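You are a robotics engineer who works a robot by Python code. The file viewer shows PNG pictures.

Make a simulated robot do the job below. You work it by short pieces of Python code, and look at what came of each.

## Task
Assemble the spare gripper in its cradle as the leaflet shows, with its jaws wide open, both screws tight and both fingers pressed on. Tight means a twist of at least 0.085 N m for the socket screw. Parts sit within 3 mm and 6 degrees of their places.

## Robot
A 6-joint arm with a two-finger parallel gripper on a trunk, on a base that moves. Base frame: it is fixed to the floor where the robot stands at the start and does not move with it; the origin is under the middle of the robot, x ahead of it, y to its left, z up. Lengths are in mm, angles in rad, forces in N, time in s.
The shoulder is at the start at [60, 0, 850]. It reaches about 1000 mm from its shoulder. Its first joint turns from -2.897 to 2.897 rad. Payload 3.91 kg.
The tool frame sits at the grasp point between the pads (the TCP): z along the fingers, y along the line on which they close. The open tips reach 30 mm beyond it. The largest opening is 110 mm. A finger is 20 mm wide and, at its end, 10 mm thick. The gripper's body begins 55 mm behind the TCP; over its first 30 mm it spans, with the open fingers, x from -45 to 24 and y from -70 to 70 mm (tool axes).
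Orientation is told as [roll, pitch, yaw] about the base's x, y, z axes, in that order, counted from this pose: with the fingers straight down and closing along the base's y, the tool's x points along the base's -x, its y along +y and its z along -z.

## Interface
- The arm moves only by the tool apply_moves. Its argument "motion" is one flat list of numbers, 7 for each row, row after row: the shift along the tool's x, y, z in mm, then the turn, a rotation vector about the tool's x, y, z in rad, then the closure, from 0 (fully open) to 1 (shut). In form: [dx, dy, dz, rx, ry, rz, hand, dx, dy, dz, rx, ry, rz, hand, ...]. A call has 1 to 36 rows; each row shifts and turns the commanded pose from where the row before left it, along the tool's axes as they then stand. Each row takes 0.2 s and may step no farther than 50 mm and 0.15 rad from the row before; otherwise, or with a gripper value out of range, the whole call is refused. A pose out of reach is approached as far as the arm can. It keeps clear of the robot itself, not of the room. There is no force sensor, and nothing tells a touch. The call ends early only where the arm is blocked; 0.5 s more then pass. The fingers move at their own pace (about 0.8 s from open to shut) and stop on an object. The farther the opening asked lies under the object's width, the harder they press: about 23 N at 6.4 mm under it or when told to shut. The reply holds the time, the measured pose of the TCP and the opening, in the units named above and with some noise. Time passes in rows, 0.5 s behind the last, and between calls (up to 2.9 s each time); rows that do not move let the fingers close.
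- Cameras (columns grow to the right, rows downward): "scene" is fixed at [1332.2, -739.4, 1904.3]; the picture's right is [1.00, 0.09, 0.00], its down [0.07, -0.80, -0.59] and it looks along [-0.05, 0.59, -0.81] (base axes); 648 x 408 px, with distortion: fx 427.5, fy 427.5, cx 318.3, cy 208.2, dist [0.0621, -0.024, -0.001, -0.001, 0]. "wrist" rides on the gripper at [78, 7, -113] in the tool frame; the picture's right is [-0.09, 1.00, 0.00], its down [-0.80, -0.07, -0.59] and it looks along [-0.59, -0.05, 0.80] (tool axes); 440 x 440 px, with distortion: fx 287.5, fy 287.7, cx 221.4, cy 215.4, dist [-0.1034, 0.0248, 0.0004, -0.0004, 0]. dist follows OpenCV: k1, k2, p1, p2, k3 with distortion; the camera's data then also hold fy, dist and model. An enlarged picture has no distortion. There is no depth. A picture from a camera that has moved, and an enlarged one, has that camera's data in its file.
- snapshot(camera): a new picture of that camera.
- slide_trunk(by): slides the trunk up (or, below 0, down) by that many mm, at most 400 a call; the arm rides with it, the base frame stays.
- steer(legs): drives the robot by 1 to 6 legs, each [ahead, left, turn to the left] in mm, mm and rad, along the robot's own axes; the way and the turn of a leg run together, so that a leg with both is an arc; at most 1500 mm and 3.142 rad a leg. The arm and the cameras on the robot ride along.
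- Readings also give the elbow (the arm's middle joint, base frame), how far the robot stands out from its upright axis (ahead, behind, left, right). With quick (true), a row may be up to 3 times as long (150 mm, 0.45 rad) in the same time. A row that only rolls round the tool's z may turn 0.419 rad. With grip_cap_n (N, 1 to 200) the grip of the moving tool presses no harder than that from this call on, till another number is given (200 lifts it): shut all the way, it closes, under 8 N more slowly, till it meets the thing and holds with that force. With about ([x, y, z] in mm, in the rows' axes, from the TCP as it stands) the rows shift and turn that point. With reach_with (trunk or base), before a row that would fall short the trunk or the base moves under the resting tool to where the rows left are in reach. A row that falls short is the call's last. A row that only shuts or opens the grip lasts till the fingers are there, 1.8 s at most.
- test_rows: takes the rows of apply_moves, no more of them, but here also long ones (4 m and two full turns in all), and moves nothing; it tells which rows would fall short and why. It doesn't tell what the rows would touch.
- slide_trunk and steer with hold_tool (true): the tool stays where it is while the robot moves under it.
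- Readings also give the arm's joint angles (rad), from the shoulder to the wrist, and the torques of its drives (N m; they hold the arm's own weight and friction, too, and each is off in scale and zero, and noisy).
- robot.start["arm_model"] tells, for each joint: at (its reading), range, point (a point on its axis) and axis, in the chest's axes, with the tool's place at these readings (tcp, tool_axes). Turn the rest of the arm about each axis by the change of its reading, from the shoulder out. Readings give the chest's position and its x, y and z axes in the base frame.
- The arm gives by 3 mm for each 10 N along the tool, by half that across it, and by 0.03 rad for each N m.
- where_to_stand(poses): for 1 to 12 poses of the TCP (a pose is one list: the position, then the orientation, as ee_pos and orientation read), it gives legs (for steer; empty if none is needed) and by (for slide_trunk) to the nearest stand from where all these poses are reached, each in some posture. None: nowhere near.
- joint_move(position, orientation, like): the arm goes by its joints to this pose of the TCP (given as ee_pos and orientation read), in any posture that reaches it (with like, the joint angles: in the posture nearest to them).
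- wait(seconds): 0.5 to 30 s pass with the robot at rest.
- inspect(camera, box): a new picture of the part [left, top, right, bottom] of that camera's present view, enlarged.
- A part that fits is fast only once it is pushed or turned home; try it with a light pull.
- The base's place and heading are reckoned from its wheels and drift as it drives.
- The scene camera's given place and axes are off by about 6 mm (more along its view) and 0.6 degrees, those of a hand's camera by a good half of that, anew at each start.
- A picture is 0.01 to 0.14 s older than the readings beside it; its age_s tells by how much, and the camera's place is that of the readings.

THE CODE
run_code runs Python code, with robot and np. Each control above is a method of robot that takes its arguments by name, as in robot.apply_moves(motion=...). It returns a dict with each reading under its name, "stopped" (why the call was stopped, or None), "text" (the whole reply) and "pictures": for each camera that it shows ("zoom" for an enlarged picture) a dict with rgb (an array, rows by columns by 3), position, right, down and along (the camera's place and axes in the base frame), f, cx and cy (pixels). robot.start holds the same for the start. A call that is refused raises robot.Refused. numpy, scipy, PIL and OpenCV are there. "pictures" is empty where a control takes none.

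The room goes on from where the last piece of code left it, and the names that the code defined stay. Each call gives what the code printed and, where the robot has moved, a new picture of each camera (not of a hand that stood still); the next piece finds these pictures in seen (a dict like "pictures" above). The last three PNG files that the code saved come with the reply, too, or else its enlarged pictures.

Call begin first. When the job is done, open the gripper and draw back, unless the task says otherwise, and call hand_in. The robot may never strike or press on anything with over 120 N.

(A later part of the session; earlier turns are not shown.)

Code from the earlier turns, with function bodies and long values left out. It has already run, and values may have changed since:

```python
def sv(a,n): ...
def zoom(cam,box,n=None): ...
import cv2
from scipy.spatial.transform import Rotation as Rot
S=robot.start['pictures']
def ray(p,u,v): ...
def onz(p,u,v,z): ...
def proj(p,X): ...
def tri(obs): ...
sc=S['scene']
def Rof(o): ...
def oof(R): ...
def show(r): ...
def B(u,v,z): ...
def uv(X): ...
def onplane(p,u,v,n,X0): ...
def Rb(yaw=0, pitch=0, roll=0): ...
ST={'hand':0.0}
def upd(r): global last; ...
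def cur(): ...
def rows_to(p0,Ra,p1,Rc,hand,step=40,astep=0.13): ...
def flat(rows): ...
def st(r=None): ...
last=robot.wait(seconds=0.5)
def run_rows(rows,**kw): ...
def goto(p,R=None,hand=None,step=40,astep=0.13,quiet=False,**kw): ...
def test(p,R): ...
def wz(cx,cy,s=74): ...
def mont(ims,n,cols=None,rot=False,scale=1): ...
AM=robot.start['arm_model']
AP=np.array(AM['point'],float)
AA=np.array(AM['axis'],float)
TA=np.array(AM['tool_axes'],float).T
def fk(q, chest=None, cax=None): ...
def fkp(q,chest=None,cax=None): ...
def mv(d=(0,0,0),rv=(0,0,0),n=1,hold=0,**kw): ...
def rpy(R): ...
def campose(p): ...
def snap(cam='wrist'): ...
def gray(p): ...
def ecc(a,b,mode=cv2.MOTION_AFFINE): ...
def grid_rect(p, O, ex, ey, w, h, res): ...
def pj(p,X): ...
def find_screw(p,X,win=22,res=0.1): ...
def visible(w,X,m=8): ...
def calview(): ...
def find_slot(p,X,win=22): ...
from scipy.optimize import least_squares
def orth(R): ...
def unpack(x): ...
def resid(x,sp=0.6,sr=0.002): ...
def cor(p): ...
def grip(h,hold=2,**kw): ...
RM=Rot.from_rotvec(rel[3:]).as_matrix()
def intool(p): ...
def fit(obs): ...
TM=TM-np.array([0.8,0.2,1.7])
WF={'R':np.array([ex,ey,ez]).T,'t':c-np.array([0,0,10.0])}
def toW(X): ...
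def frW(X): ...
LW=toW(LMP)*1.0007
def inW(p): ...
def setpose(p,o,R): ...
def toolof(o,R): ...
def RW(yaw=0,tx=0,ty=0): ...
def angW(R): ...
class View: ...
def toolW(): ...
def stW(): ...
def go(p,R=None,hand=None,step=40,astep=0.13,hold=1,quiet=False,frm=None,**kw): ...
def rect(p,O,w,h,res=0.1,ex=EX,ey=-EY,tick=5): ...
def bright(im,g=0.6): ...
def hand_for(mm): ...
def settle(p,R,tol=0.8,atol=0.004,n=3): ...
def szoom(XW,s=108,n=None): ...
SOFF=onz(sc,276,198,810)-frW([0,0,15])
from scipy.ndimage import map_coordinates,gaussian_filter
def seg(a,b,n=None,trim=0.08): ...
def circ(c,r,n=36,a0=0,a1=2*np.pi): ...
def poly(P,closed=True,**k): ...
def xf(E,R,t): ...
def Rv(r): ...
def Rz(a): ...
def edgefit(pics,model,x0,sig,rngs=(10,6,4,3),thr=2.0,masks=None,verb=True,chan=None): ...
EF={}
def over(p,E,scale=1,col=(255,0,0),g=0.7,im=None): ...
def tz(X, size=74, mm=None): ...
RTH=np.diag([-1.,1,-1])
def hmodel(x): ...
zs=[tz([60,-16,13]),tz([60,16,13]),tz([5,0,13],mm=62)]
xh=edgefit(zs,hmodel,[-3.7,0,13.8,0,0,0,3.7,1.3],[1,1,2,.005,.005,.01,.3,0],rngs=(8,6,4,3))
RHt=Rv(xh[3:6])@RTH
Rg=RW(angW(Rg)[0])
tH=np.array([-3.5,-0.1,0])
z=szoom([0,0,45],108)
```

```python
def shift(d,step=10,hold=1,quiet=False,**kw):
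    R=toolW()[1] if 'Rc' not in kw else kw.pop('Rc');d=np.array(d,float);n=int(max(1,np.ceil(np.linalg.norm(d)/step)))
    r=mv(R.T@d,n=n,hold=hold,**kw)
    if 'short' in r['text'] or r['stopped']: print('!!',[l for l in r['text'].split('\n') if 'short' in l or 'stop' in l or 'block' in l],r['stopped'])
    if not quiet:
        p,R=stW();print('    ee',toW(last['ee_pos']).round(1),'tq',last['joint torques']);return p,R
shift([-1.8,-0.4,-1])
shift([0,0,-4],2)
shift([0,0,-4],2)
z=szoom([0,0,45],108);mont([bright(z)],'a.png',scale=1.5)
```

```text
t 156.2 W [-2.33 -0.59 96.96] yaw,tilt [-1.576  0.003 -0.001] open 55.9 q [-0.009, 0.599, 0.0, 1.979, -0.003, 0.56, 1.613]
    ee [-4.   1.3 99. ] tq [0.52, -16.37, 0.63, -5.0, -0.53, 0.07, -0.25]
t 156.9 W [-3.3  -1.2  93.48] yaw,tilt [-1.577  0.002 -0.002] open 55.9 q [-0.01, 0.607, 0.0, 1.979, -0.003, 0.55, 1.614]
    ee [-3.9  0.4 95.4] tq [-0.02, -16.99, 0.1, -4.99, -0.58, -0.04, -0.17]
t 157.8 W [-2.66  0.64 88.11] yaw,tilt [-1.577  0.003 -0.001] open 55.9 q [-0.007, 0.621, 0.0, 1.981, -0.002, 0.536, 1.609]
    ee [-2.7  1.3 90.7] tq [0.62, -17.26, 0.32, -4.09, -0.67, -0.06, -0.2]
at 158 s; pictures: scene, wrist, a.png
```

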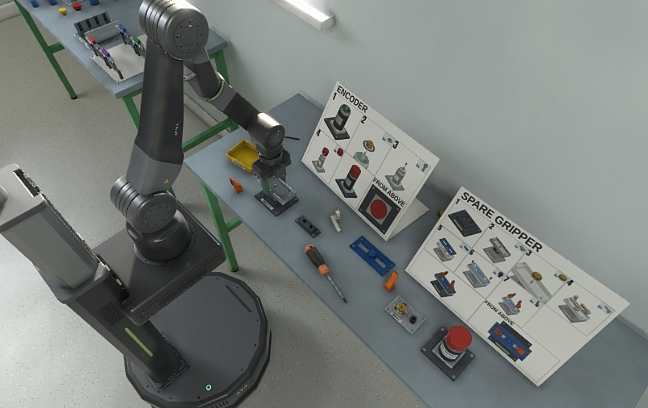

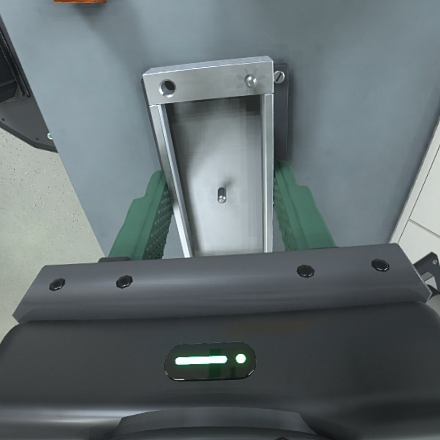

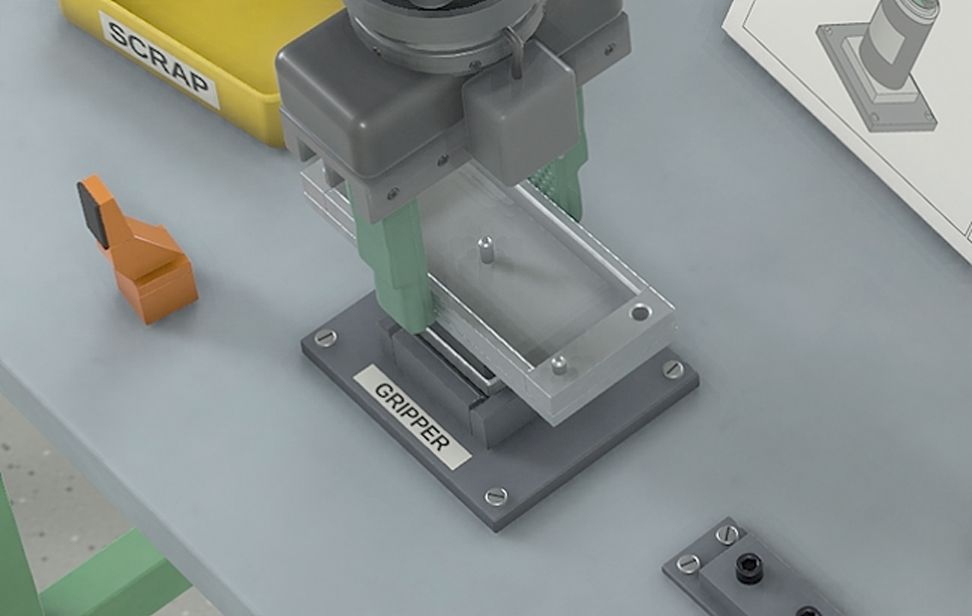

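```python
tq0=np.array(last['joint torques'])
for i in range(6):
    p,R=shift([0,0,-3],2)
    if last['joint torques'][1]-tq0[1]>3 or p[2]<75: break
z=szoom([0,0,45],108);mont([bright(z)],'a.png',scale=1.5)
```

```text
t 158.5 W [-3.47  0.34 85.29] yaw,tilt [-1.577  0.003  0.001] open 55.9 q [-0.01, 0.628, 0.0, 1.983, -0.003, 0.525, 1.613]
    ee [-3.7  0.9 87.3] tq [-0.75, -17.23, 0.39, -4.43, -0.64, 0.0, -0.13]
t 159.5 W [-3.31  0.31 83.25] yaw,tilt [-1.577  0.003 -0.004] open 55.9 q [-0.009, 0.637, 0.0, 1.983, -0.003, 0.518, 1.613]
    ee [-3.5  0.8 85.8] tq [-0.29, -17.32, 0.54, -4.2, -0.56, -0.16, -0.21]
t 160.1 W [-3.62 -0.23 79.69] yaw,tilt [-1.576  0.004 -0.002] open 55.9 q [-0.012, 0.642, 0.0, 1.984, -0.003, 0.511, 1.614]
    ee [-4.6  0.1 82.8] tq [-0.35, -16.74, 0.0, -4.4, -0.5, -0.02, -0.19]
t 161.2 W [-2.89 -0.24 76.61] yaw,tilt [-1.578  0.003 -0.003] open 55.9 q [-0.01, 0.654, 0.0, 1.984, -0.003, 0.499, 1.613]
    ee [-4.   1.3 77.9] tq [-0.05, -17.63, 0.79, -4.15, -0.51, -0.09, -0.29]
t 161.8 W [-4.96 -0.55 74.97] yaw,tilt [-1.577 -0.    -0.001] open 55.9 q [-0.012, 0.66, 0.0, 1.984, -0.003, 0.497, 1.614]
    ee [-4.   0.9 78.1] tq [-0.87, -16.46, 0.46, -4.63, -0.47, -0.09, -0.08]
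at 162 s; pictures: scene, wrist, a.png
```

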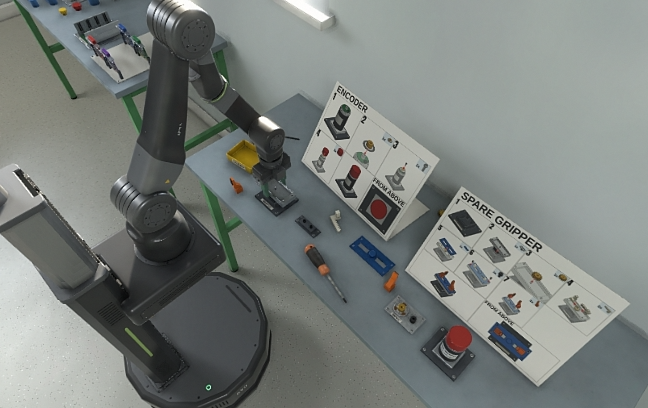

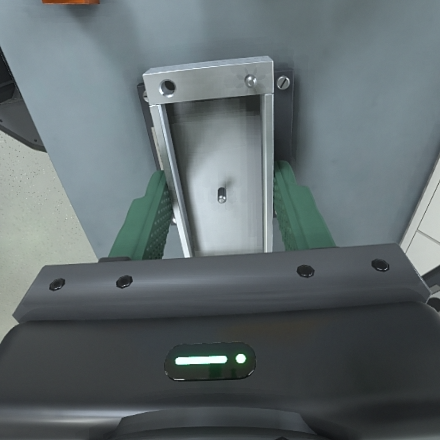

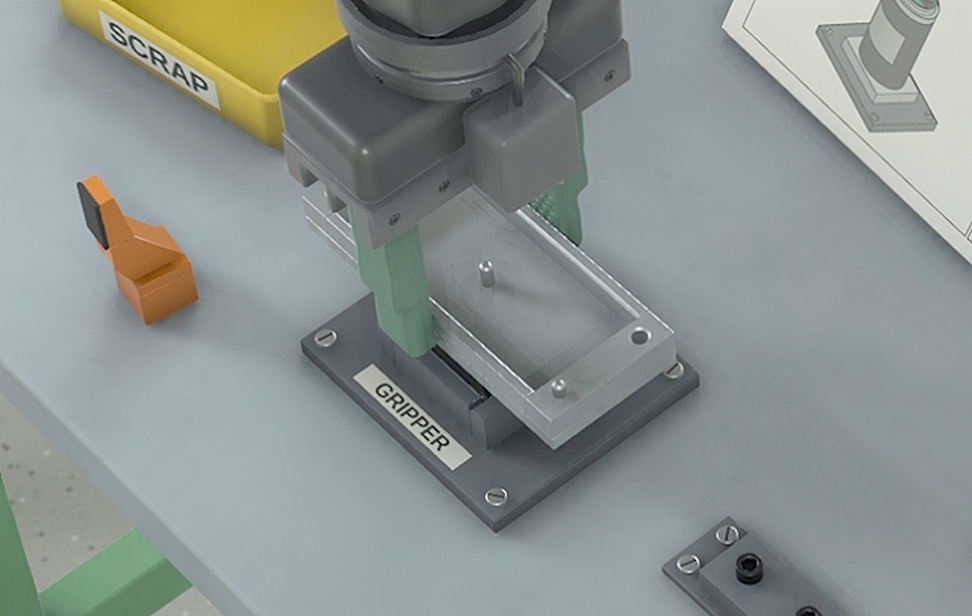

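```python
for i in range(3):
    p,R=shift([0,0,-2],2)
    if last['joint torques'][1]-tq0[1]>6: break
```

```text
t 162.3 W [-3.04  0.89 74.62] yaw,tilt [-1.577 -0.002  0.002] open 55.9 q [-0.007, 0.66, 0.0, 1.981, 0.003, 0.501, 1.604]
    ee [-3.7  1.1 77.9] tq [0.48, -14.82, -0.07, -3.38, -0.34, -0.06, -0.21]
t 162.8 W [-3.56 -0.41 74.19] yaw,tilt [-1.576  0.001 -0.001] open 55.9 q [-0.01, 0.661, 0.0, 1.981, 0.0, 0.499, 1.609]
    ee [-3.8  1.1 77.8] tq [-0.93, -13.18, 0.46, -2.7, -0.03, -0.23, -0.07]
t 163.3 W [-5.38 -0.07 75.41] yaw,tilt [-1.577 -0.    -0.002] open 55.9 q [-0.01, 0.661, 0.0, 1.981, -0.003, 0.496, 1.613]
    ee [-3.8  1.1 77.7] tq [-1.33, -11.2, 0.62, -2.03, 0.2, -0.39, -0.05]
at 163 s; pictures: scene, wrist
```

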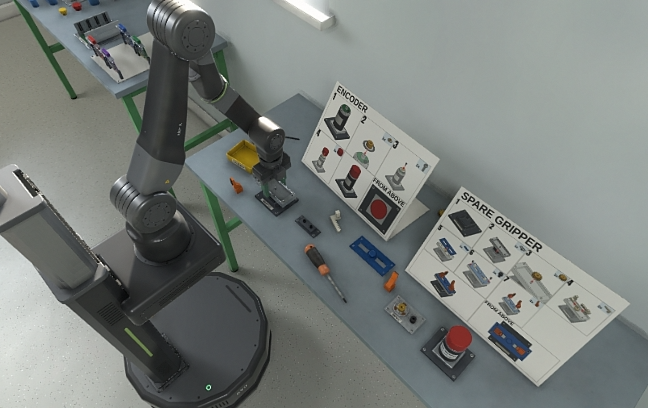

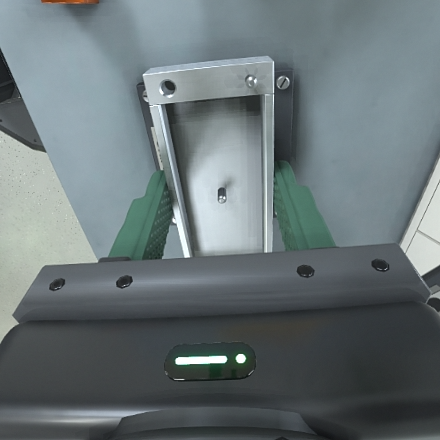

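```python
shift([0,0,5],2)
grip(hand_for(80),4)
shift([0,0,70],20)
VH=[]
for pos,yaw in [((-10,0,150),-1.57),((0,20,150),0),((10,0,150),1.57)]:
    go(pos,RW(yaw),hand=0);v=View().loc()
    v.t=[v.zoom([x,y,61],mm=60) for x,y in [(-45,0),(0,0),(45,0)]];VH.append(v)
mont([bright(rect(v.t[k],[x,0,61],66,66,0.15)) for v in VH for k,x in enumerate([-45,0,45])],'a.png',3)
```

```text
t 164.2 W [-5.09 -0.01 75.48] yaw,tilt [-1.579 -0.    -0.001] open 55.9 q [-0.009, 0.66, 0.0, 1.983, -0.002, 0.497, 1.611]
    ee [-3.7  1.6 77.2] tq [0.63, -14.74, 0.32, -3.13, -0.59, -0.2, -0.19]
t 167.1 W [ -5.1   -1.58 142.45] yaw,tilt [-1.568  0.001 -0.001] open 80.0 q [-0.009, 0.485, 0.0, 1.951, -0.002, 0.703, 1.602]
    ee [ -4.1   0.5 144.2] tq [-0.67, -12.9, 0.5, -5.35, -0.52, -0.13, -0.18]
t 167.9 W [ -8.92   0.34 150.52] yaw,tilt [-1.578 -0.001 -0.002] open 109.7 q [-0.023, 0.466, 0.0, 1.943, -0.002, 0.733, 1.623]
loc [2, 3] shift [ 0.221 -0.077 -0.191] [-0.058 -0.047  0.032] rms 0.01
t 170.9 W [  1.26  21.34 152.22] yaw,tilt [ 0.007  0.002 -0.003] open 109.7 q [0.003, 0.499, 0.0, 1.88, -0.003, 0.761, 0.017]
loc [0, 1, 4, 5] shift [-0.786 -0.618 -0.953] [-0.596  0.988 -0.812] rms 0.06
t 173.9 W [  8.75  -2.33 148.01] yaw,tilt [1.569 0.001 0.006] open 109.7 q [0.03, 0.475, 0.0, 1.937, 0.007, 0.73, -1.58]
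loc [0] shift [ 0.362  1.069 -0.198] [ 0.625 -0.227 -0.081] rms 0.01
at 174 s; pictures: scene, wrist, a.png
```

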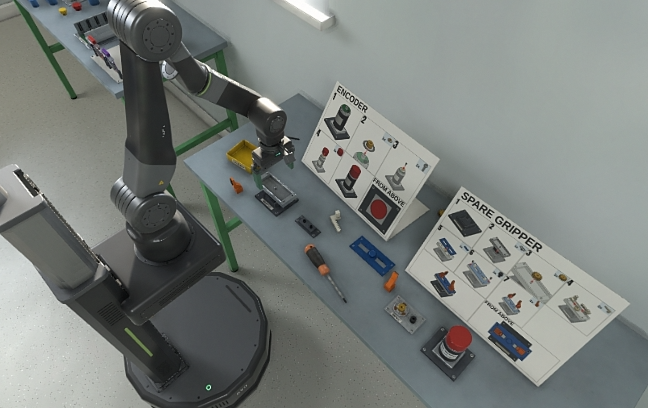

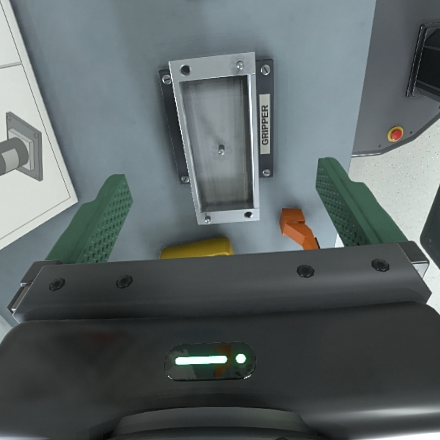

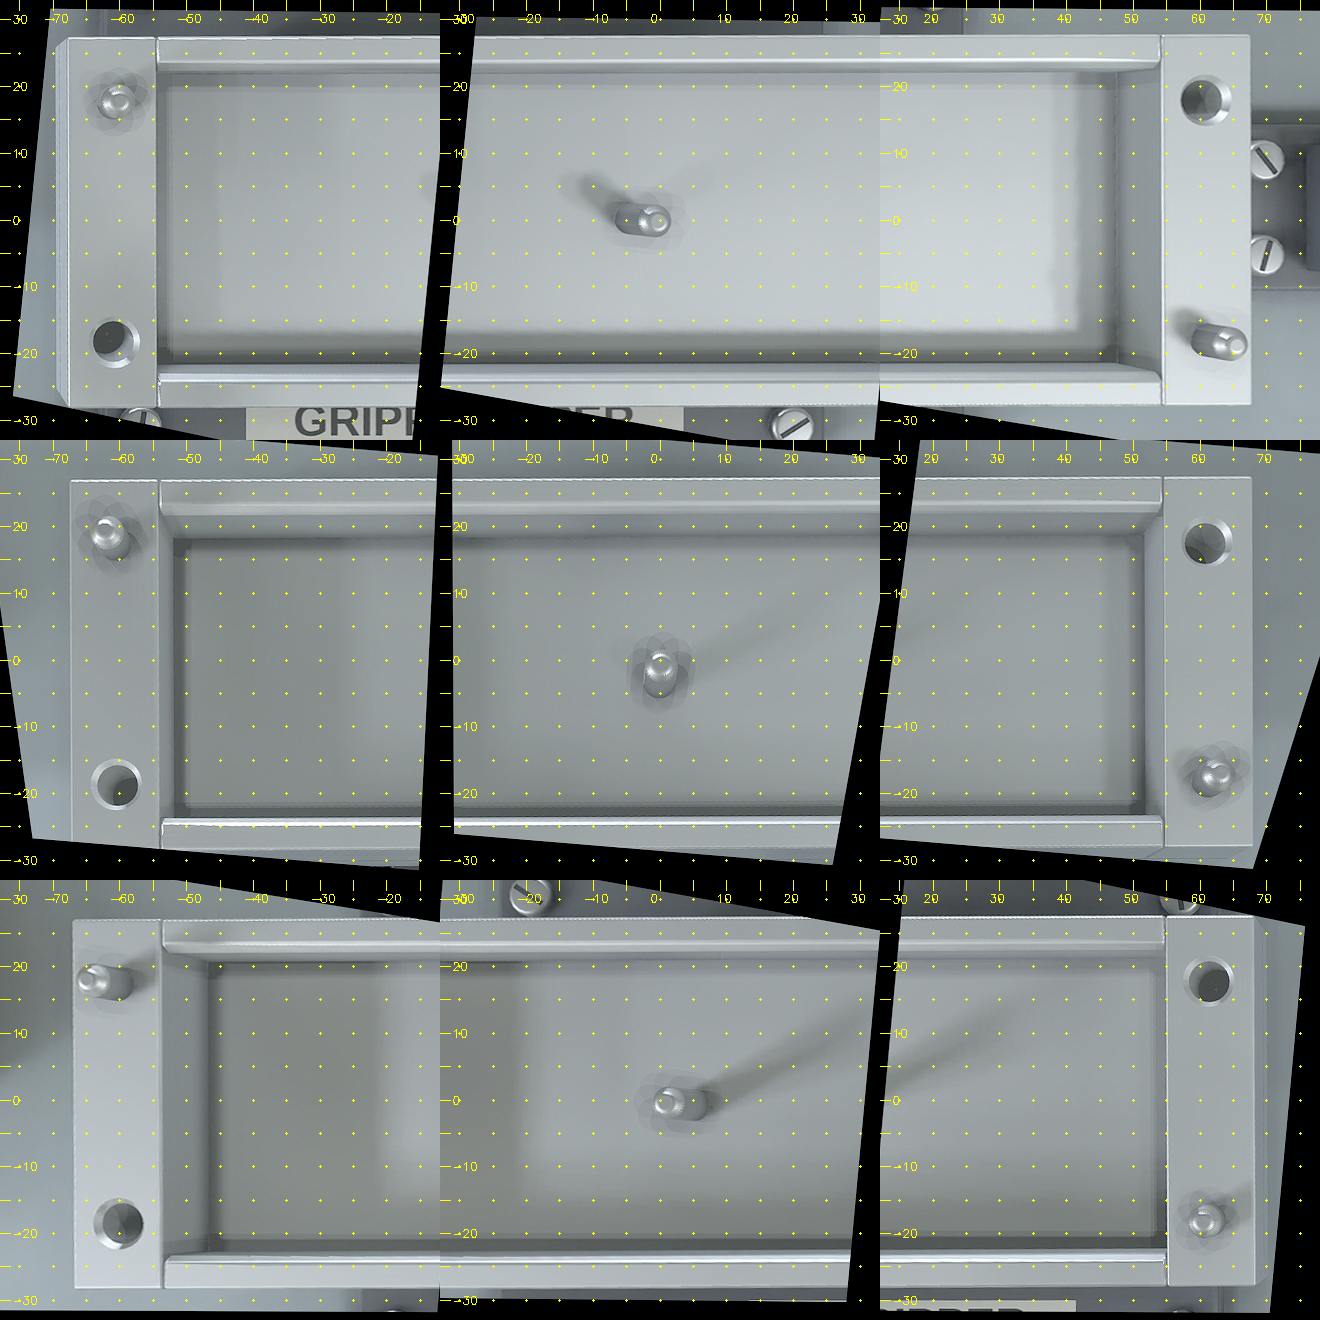

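```python
go((-60,60,200),RW(0),hand=0)
def scW(p):
    o,R=campose(p);R=WF['R'].T@orth(R);q=dict(p);return setpose(q,toW(o),R)
SO,SR=campose(scW(sc));SO0,SR0=SO.copy(),SR.copy()
def sW(p): return setpose(p,SO,SR)
za=zoom('scene',[245,170,353,238]);obs=[]
SO=SO-WF['R'].T@SOFF
for i in range(6):
    zb=setpose(za,frW(SO),WF['R']@SR);b,im=find_screw(zb,frW(LW[i]),26)
    if b is not None: obs.append((za,LW[i],pj(zb,b[0])[0]));print(i,obs[-1][2])
mont([over(sW(za),LW,2)],'a.png')
zb_=zoom('scene',[190,40,320,170]);mont([bright(zb_)],'b.png',scale=1.5);TB=toolW();QB=dict(last)
```

```text
t 176.9 W [-60.81  62.33 200.17] yaw,tilt [-0.001 -0.    -0.004] open 109.7 q [-0.141, 0.468, 0.0, 1.726, -0.003, 0.948, 0.168]
0 [186.445 258.428]
1 [ 72.836 152.572]
4 [314.29  302.941]
5 [340.059 283.477]
at 177 s; pictures: scene, wrist, a.png, b.png
```

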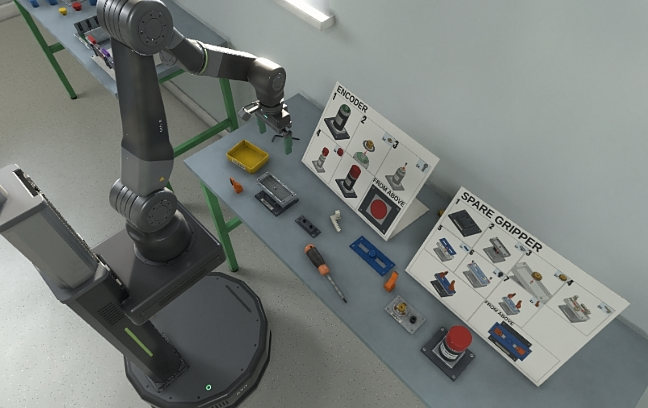

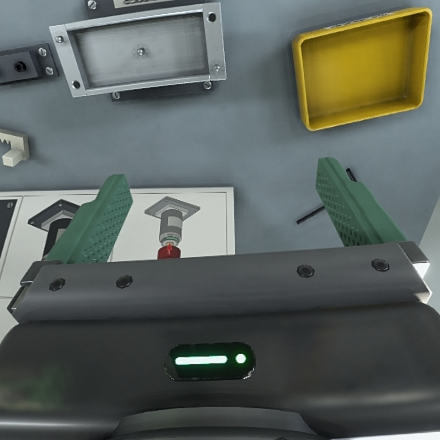

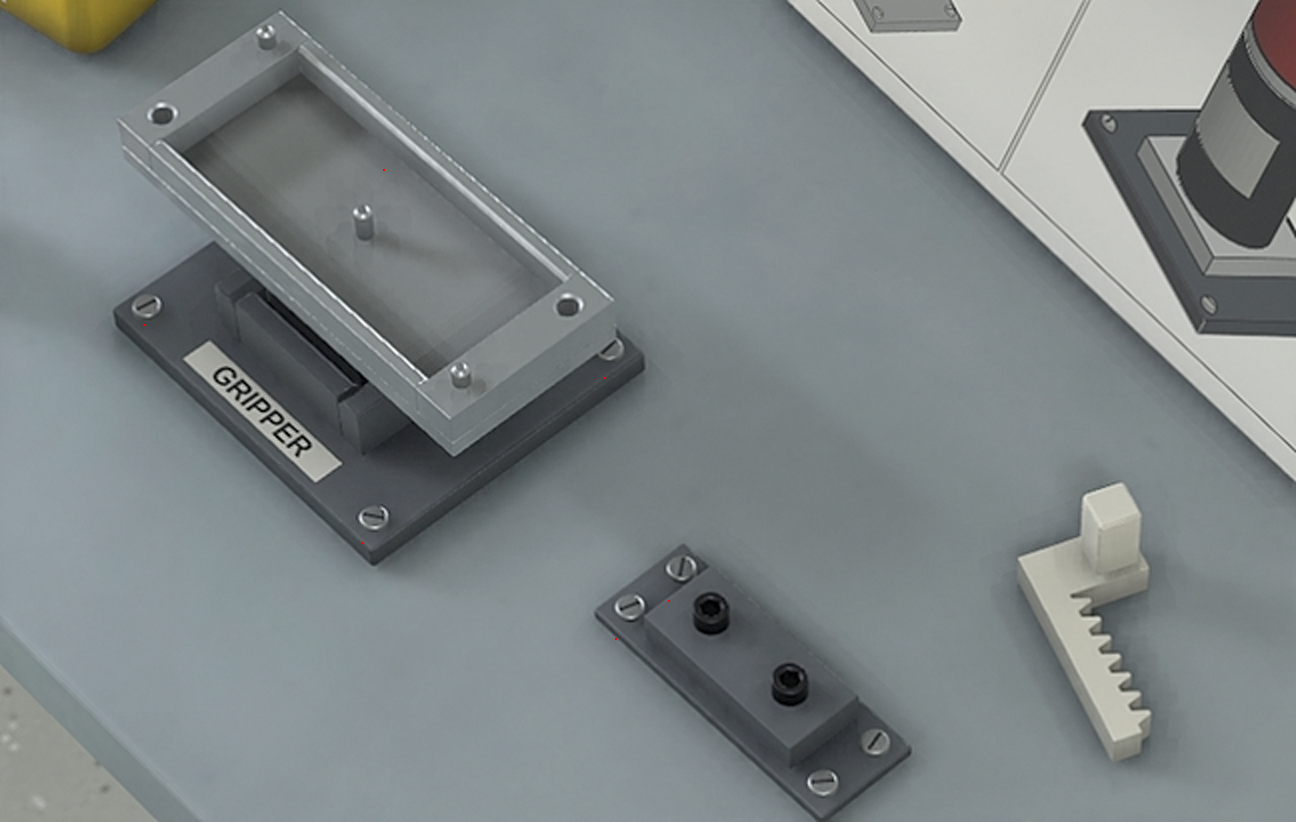

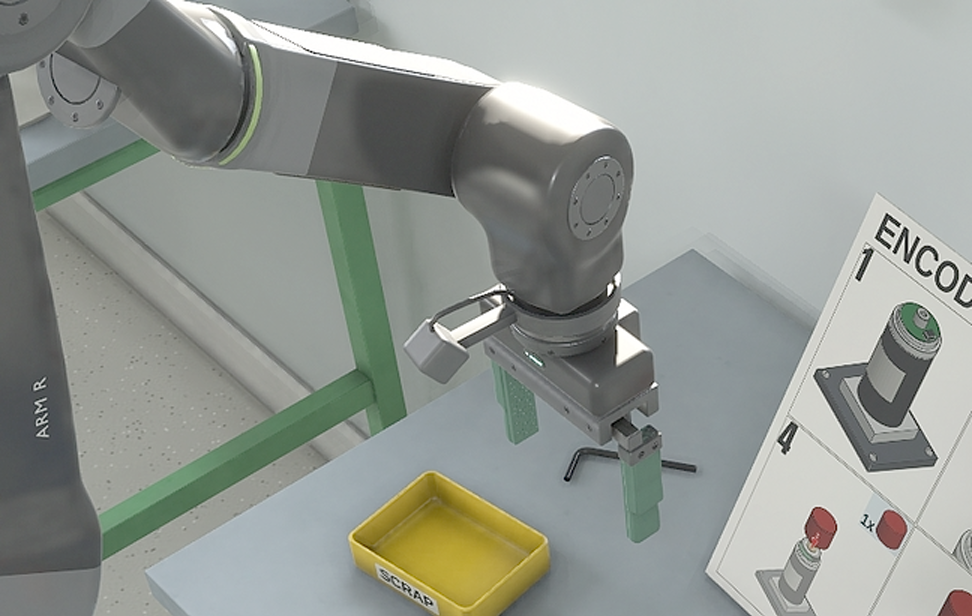

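```python
ob=obs+[(za,np.array([-60.4,-18.5,60.7]),np.array([161.5,113.5])/2-0.25),(za,np.array([61,17.7,60.7]),np.array([568,305])/2-0.25)]
def f(x):
    R=Rv(x[3:])@SR0;o=SO0+x[:3]
    return np.concatenate([(pj(setpose(z,o,R),X)[0]-px)/0.4 for z,X,px in ob]+[x[:3]/15,x[3:]/0.012])
so=least_squares(f,np.zeros(6),x_scale=[10,10,10,.01,.01,.01]);print(so.x,so.fun[:-6]*.4)
SO=SO0+so.x[:3];SR=Rv(so.x[3:])@SR0;print(SO)
# arm model: point clouds per link, in the chest frame at the reference readings
LAT=AA[3]/np.linalg.norm(AA[3]);FA=AA[4]/np.linalg.norm(AA[4]);FN=np.cross(FA,LAT)
WC=AP[5]+LAT*((AP[6]-AP[5])@LAT);FE=AP[4]+FA*((WC-AP[4])@FA)
def ring(c,a,b,ra,rb,n=20,p=2):
    t=np.linspace(0,2*np.pi,n,endpoint=False);cs,sn=np.cos(t),np.sin(t);k=(abs(cs)**p+abs(sn)**p)**(-1/p)
    return c+np.outer(ra*cs*k,a)+np.outer(rb*sn*k,b)
def box(lo,hi,s=12):
    g=[np.linspace(l,h,max(2,int((h-l)/s)+1)) for l,h in zip(lo,hi)];P=np.array(np.meshgrid(*g)).reshape(3,-1).T
    e=(np.isclose(P,lo)|np.isclose(P,hi)).sum(1);return P[e>=2]
def build(fd=38,fl=28,wr=42,wl=(-38,42)):
    L={}
    L['fore']=(4,np.vstack([ring(FE-FA*s,LAT,FN,fl+(44-fl)*np.clip((s-120)/80,0,1),fd+(44-fd)*np.clip((s-120)/80,0,1),p=4 if s<150 else 2) for s in np.arange(0,330,15)]+[ring(FE+LAT*l,FA,FN,fd,fd) for l in (-fl,0,fl)]))
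    zt=TA[:,2];xt=np.cross(LAT,zt)
    L['wrist']=(5,np.vstack([ring(WC-LAT*l,zt,xt,wr,wr) for l in np.linspace(wl[0],wl[1],5)]+[ring(WC+zt*s,LAT,xt,41,41) for s in (40,55,70,85,100)]))
    T=lambda P:P@TA.T+np.array(AM['tcp'])
    L['body']=(6,T(np.vstack([box([-24,-70,-112],[24,70,-55]),box([-45,-18,-105],[-20,18,-62])])))
    cb=box([-16,-16,-28],[16,16,2],8)@RM.T+TM
    L['cam']=(6,T(np.vstack([cb,box([30,-6,-135],[90,12,-118])])))
    L['fing']=(6,T(np.vstack([box([-10,s*25-10,-55],[10,s*25+10,30],10) for s in (-1,1)])))
    return L
LK=build()
def armpts(q,chestW,caxW,L=None):
    Ts=fk(q,chestW,caxW);return {n:P@Ts[j][0].T+Ts[j][1] for n,(j,P) in (L or LK).items()}
def chestW(r): return toW(r['chest position']),np.array(r['chest axes'])@WF['R']
def armnow(r=None,tl=None):
    r=r or last;c,a=chestW(r);_,tcp,_,_=fkp(r['joint angles'],c,a);off=(tl or toolW())[0]-tcp
    return {n:P+off for n,P in armpts(r['joint angles'],c,a).items()},off
Apts,off=armnow(QB,TB);print(off,chestW(QB))
im=None
for n,col in zip(Apts,[(255,0,0),(0,255,0),(0,0,255),(255,255,0),(255,0,255)]): im=over(sW(zb_),Apts[n],2,col,im=im)
sv(im,'a.png')
```

```text
[ 10.382 -27.817  -6.594   0.004   0.003  -0.028] [-0.182 -0.384 -0.135 -0.354  0.357  0.11   0.528  0.293  0.368  0.196 -0.929  0.136]
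[ 713.565 -479.69  1100.063]
[-0.893 -1.272 -1.88 ] (array([ -56.437, -413.246,  251.057]), array([[-0.024,  1.   , -0.001],
       [-1.   , -0.024, -0.   ],
       [-0.   ,  0.001,  1.   ]]))
at 177 s; pictures: a.png
```

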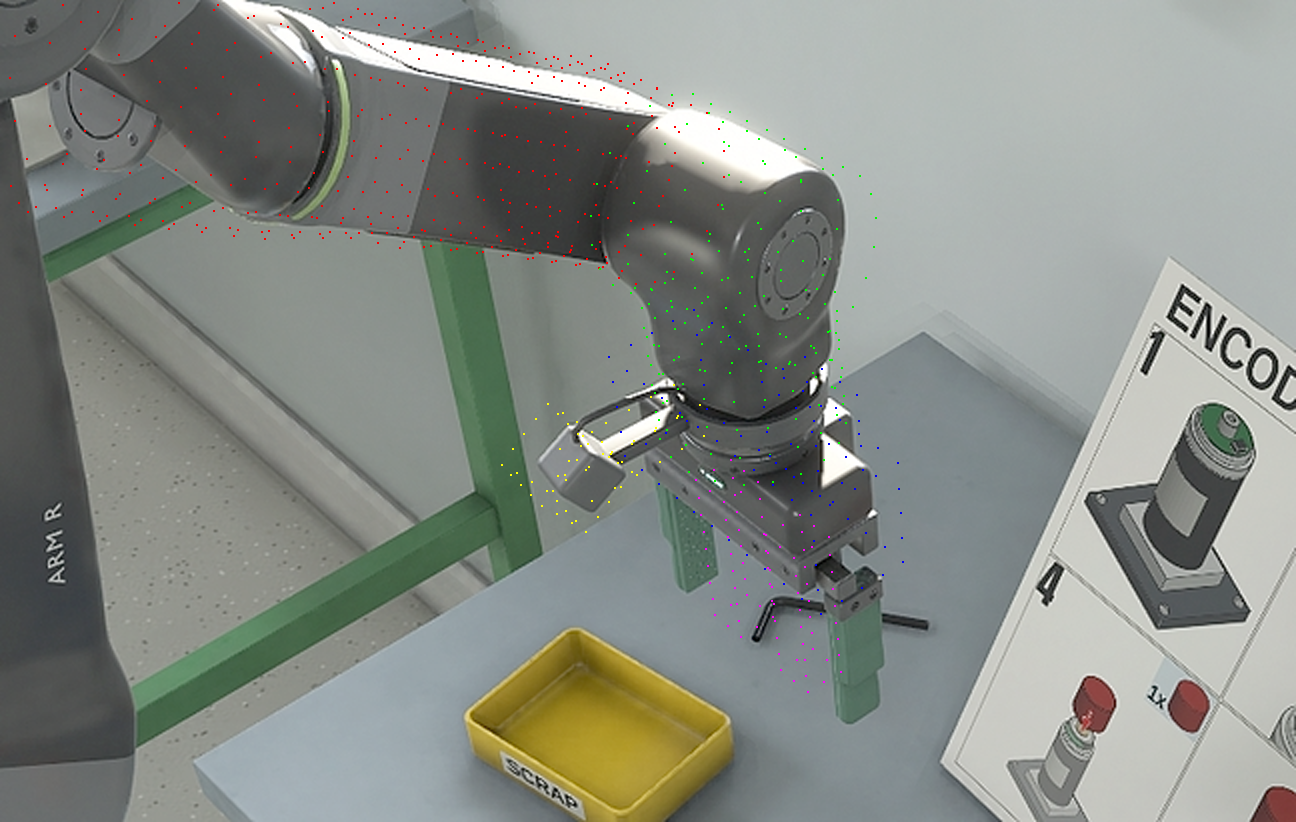

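```python
zp=zoom('scene',[40,170,280,340]);c,a=chestW(last)
E=[]
for z in (-180,-240):
    E.append(xf(poly([[-150,-110,z],[150,-110,z],[150,110,z],[-150,110,z]],n=40,trim=0),a.T,c))
im=over(sW(zp),E[0],2);im=over(sW(zp),E[1],2,(0,255,0),im=im);sv(im,'a.png')
```

```text
at 177 s; pictures: a.png
```

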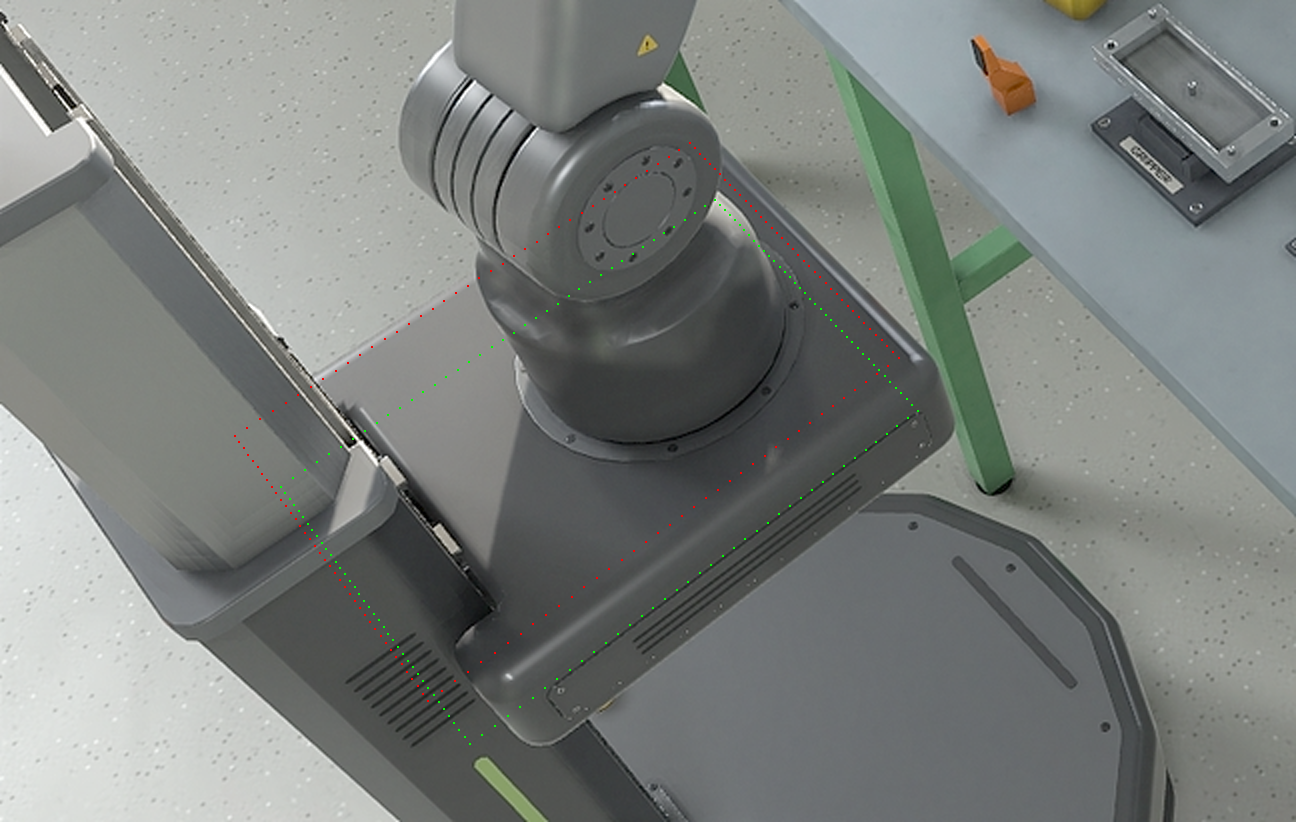

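```python
print(last['trunk travel left (down, up)'])
upd(robot.slide_trunk(by=float(last['trunk travel left (down, up)'][1]-2)))
def drive_to(xy,head=0.0,maxleg=1500):
    # head: heading relative to W's +y
    bx,by,h=last['robot x, y, heading'];t=frW([xy[0],xy[1],0])[:2]-[bx,by]
    hw=np.arctan2(WF['R'][1,1],WF['R'][0,1])+head;legs=[]
    if abs(hw-h)>0.01: legs.append([0,0,float(hw-h)]);h=hw
    legs.append([float(t@[np.cos(h),np.sin(h)]),float(t@[-np.sin(h),np.cos(h)]),0])
    r=upd(robot.steer(legs=legs));c,a=chestW(r);print('base',c,'head',np.arctan2(-a[0,0],a[0,1]),r['stopped'])
drive_to((330,-345))
go((390,200,400),RW(0));upd(robot.wait(seconds=0.5));g1=View()
```

```text
[-464.0, 76.0]
base [ 332.777 -351.569  326.257] head -0.008290335740025063 None
t 182.7 W [389.37 201.59 401.27] yaw,tilt [ 0.002 -0.001  0.003] open 109.7 q [-0.021, 0.473, 0.0, 1.306, 0.002, 1.365, 0.012]
at 183 s; pictures: scene, wrist
```

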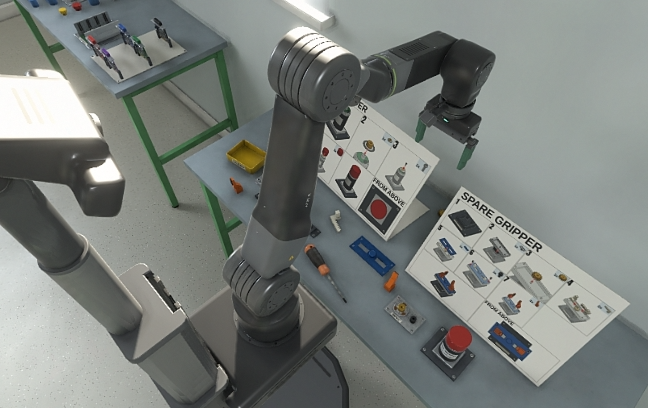

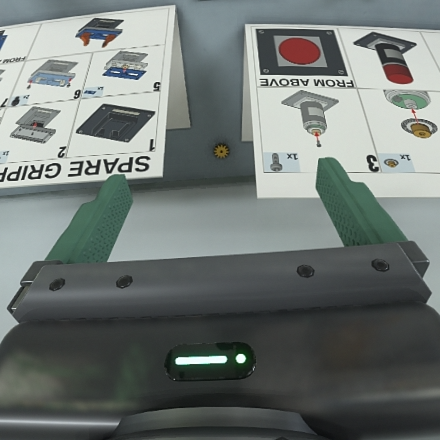

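```python
g1z=g1.pic(wz(210,165,120))
go((420,310,350),RW(-np.pi/2));upd(robot.wait(seconds=0.5));g2=View()
go((400,310,350),RW(np.pi/2));upd(robot.wait(seconds=0.5));g3=View()
mont([g1z],'a.png',scale=2);mont([g2.w],'b.png',scale=2);mont([g3.w],'c.png',scale=2)
```

```text
t 186.4 W [421.02 308.48 350.93] yaw,tilt [-1.572 -0.002 -0.004] open 109.7 q [0.028, 0.756, 0.0, 1.0, -0.003, 1.386, 1.536]
!! ['out of reach, approached as far as the arm can: row 13 (row 13: joint 6 at its end (1 is at the shoulder); short by 2.0 mm and 0.122 rad)'] None
t 189.8 W [413.61 308.97 349.3 ] yaw,tilt [-3.046 -0.     0.009] open 109.7 q [0.019, 0.756, 0.0, 1.002, 0.009, 1.382, 3.014]
at 190 s; pictures: scene, wrist, a.png, b.png, c.png
```

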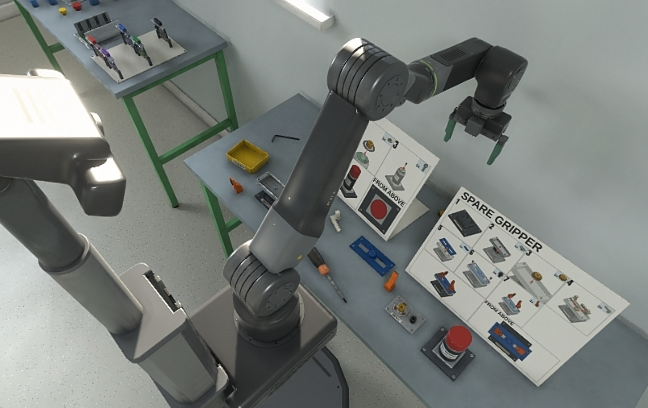

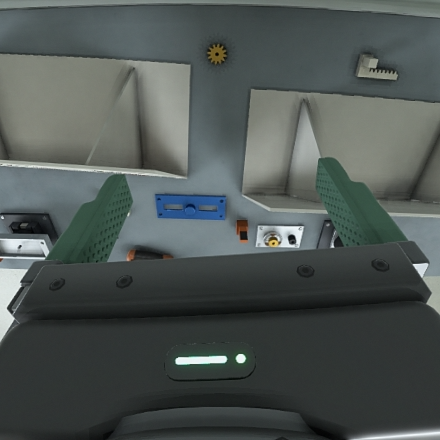

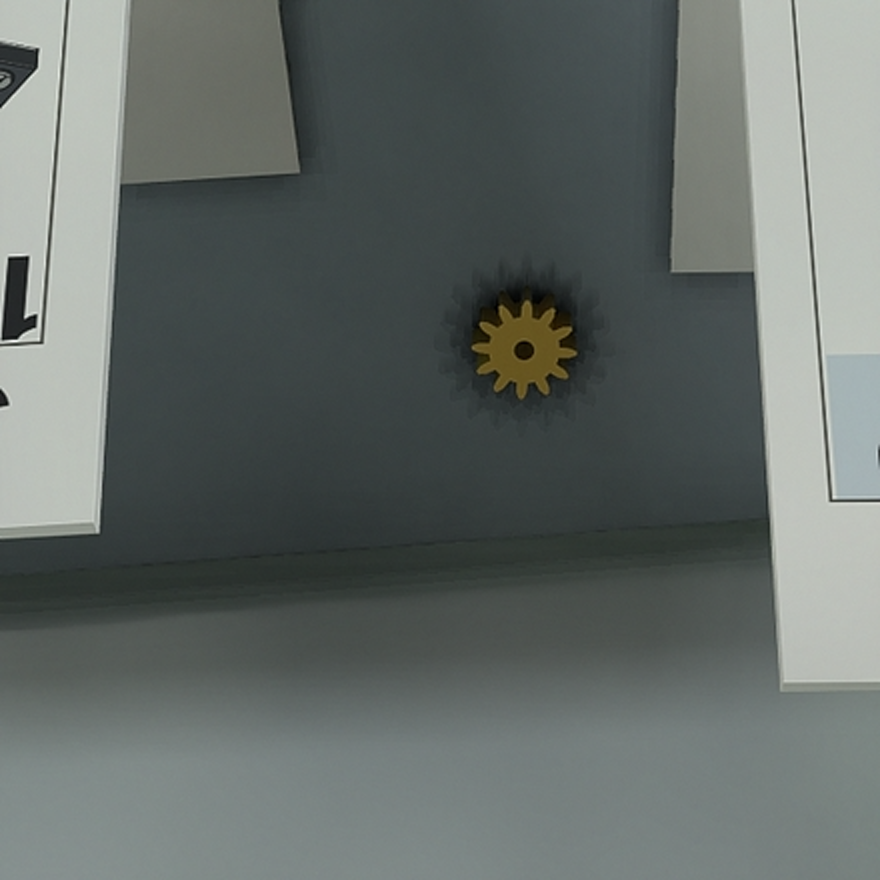

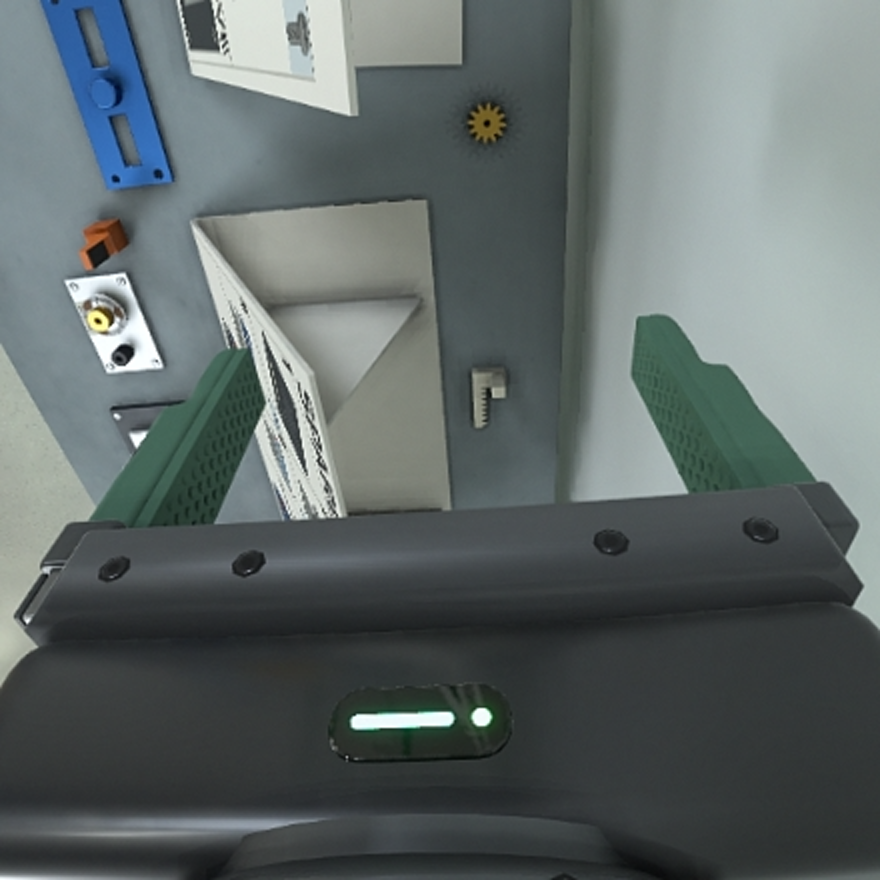

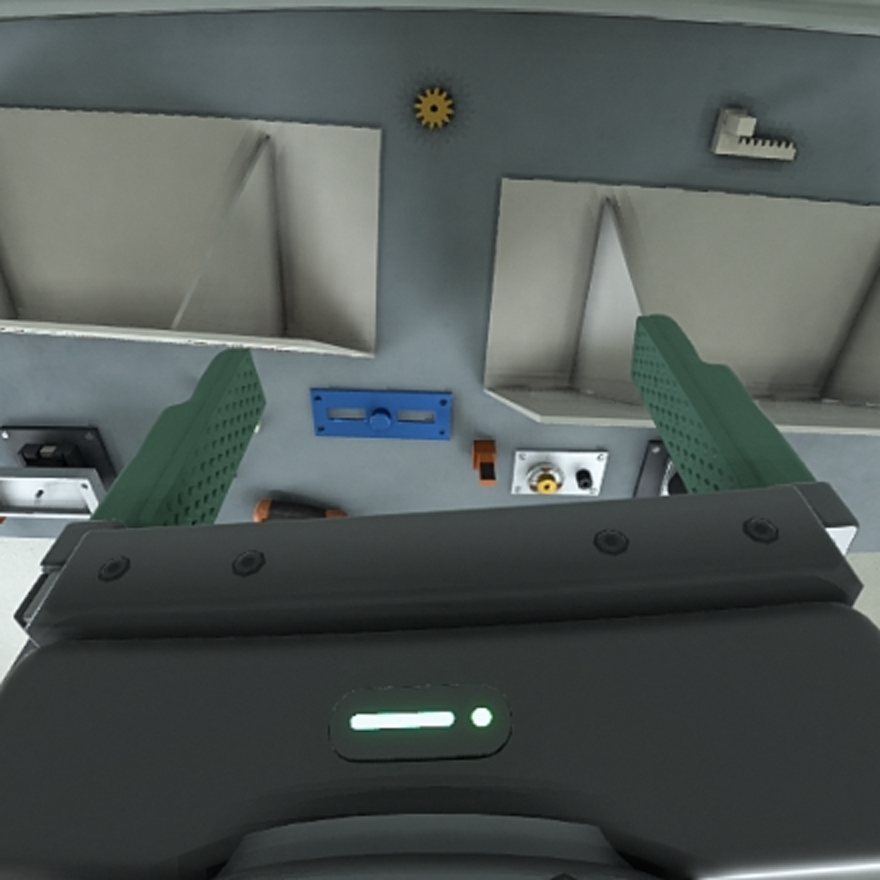

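```python
print(last['joint torques'],g3.o,g2.r['joint torques'])
shift([0,-30,0])
def rows_path(p0,Ra,p1,Rc,hand,step=40,astep=0.13):
    a0,a1=angW(Ra),angW(Rc)
    n=int(max(1,np.ceil(np.linalg.norm(p1-p0)/step),np.ceil(np.linalg.norm(a1-a0)/astep)))
    rows=[];R=Ra
    for i in range(1,n+1):
        Rn=RW(*(a0+(a1-a0)*i/n));rows.append(list(R.T@(p1-p0)/n)+list(Rot.from_matrix(R.T@Rn).as_rotvec())+[hand]);R=Rn
    return rows
rows_to_old=rows_to
def go(p,R=None,hand=None,step=40,astep=0.13,hold=1,quiet=False,frm=None,**kw):
    p0,Ra=frm or toolW()
    if R is None: R=Ra
    if hand is not None: ST['hand']=hand
    r=run_rows(rows_path(p0,Ra,np.array(p,float),R,ST['hand'],step,astep)+[[0]*6+[ST['hand']]]*hold,**kw)
    if 'out of reach' in r['text'] or 'short' in r['text'] or r['stopped']: print('!!',[l for l in r['text'].split('\n') if 'short' in l or 'reach' in l or 'stop' in l or 'block' in l],r['stopped'])
    if not quiet: stW()
    return r
go((400,270,350),RW(0))
h=lambda a,b:(a/2-0.25,b/2-0.25)
P1,P2,P3=g1z,g2.pic(),g3.pic()
M={}
for n,o in dict(gear=[(P1,*h(524,350)),(P2,*h(487,123)),(P3,*h(434,108))],L1top=[(P1,*h(781,690)),(P2,*h(358,116))],L2top=[(P1,*h(99,533)),(P2,*h(314,374)),(P3,*h(540,418))],
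   L1foot=[(P1,*h(671,271)),(P2,*h(462,65)),(P3,*h(381,128))],L2foot=[(P1,*h(299,173)),(P2,*h(427,199)),(P3,*h(502,178))],L1bot=[(P2,*h(190,73)),(P3,*h(375,357))],L2bot=[(P2,*h(191,220)),(P3,*h(484,389))],
   rackend=[(P2,*h(474,428)),(P3,*h(795,160))],gusset=[(P2,*h(421,298)),(P3,*h(608,197))]).items():
    X,e=tri(o);M[n]=X;print(n,X,e)
for a in [(100,8),(400,8),(800,30)]: print('edge',onz(P3,*h(*a),0))
for a in [(571,20),(566,250),(556,490)]: print('edge',onz(P2,*h(*a),0))
print('L2 top far',onz(P2,*h(346,516),M['L2top'][2]),'L1 top far',onz(g1.pic(),439,197,M['L1top'][2]),onz(g1.pic(),0,195,M['L2top'][2]))
```

```text
[-0.28, -23.49, 0.03, -9.27, -0.8, -0.02, -0.21] [414.21 392.21 466.  ] [-0.42, -24.08, 0.38, -9.48, -0.9, -0.03, -0.22]
t 191.5 W [414.79 278.58 348.92] yaw,tilt [-3.042 -0.001  0.008] open 109.7 q [0.023, 0.689, 0.0, 1.117, 0.009, 1.333, 3.009]
    ee [412.6 280.  351.8] tq [-0.17, -21.38, 0.22, -9.25, -0.86, 0.07, -0.16]
t 196.7 W [399.68 270.7  350.48] yaw,tilt [-0.001 -0.004 -0.003] open 109.7 q [-0.005, 0.667, 0.0, 1.154, -0.003, 1.325, 0.0]
gear [402.232 341.456  12.839] [1.53, 0.31, 1.35]
L1top [359.581 286.392 265.475] [0.89, 0.89]
L2top [453.452 251.991 265.646] [1.22, 0.27, 1.17]
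L1foot [363.201 326.626   4.793] [2.01, 0.87, 1.27]
L2foot [454.177 292.339   6.215] [1.15, 0.22, 1.03]
L1bot [348.008 129.979  -2.953] [0.14, 0.14]
L2bot [450.786 100.071   3.802] [0.34, 0.34]
rackend [679.937 314.965   5.574] [0.62, 0.62]
gusset [542.158 277.195  -6.614] [0.03, 0.03]
edge [171.756 408.333   0.   ]
edge [380.278 403.125   0.   ]
edge [659.032 399.853   0.   ]
edge [342.091 403.018   0.   ]
edge [506.746 402.517   0.   ]
edge [776.259 400.678   0.   ]
L2 top far [535.121 249.791 265.646] L1 top far [156.181 300.667 265.475] [636.619 255.251 265.646]
at 197 s; pictures: scene, wrist
```

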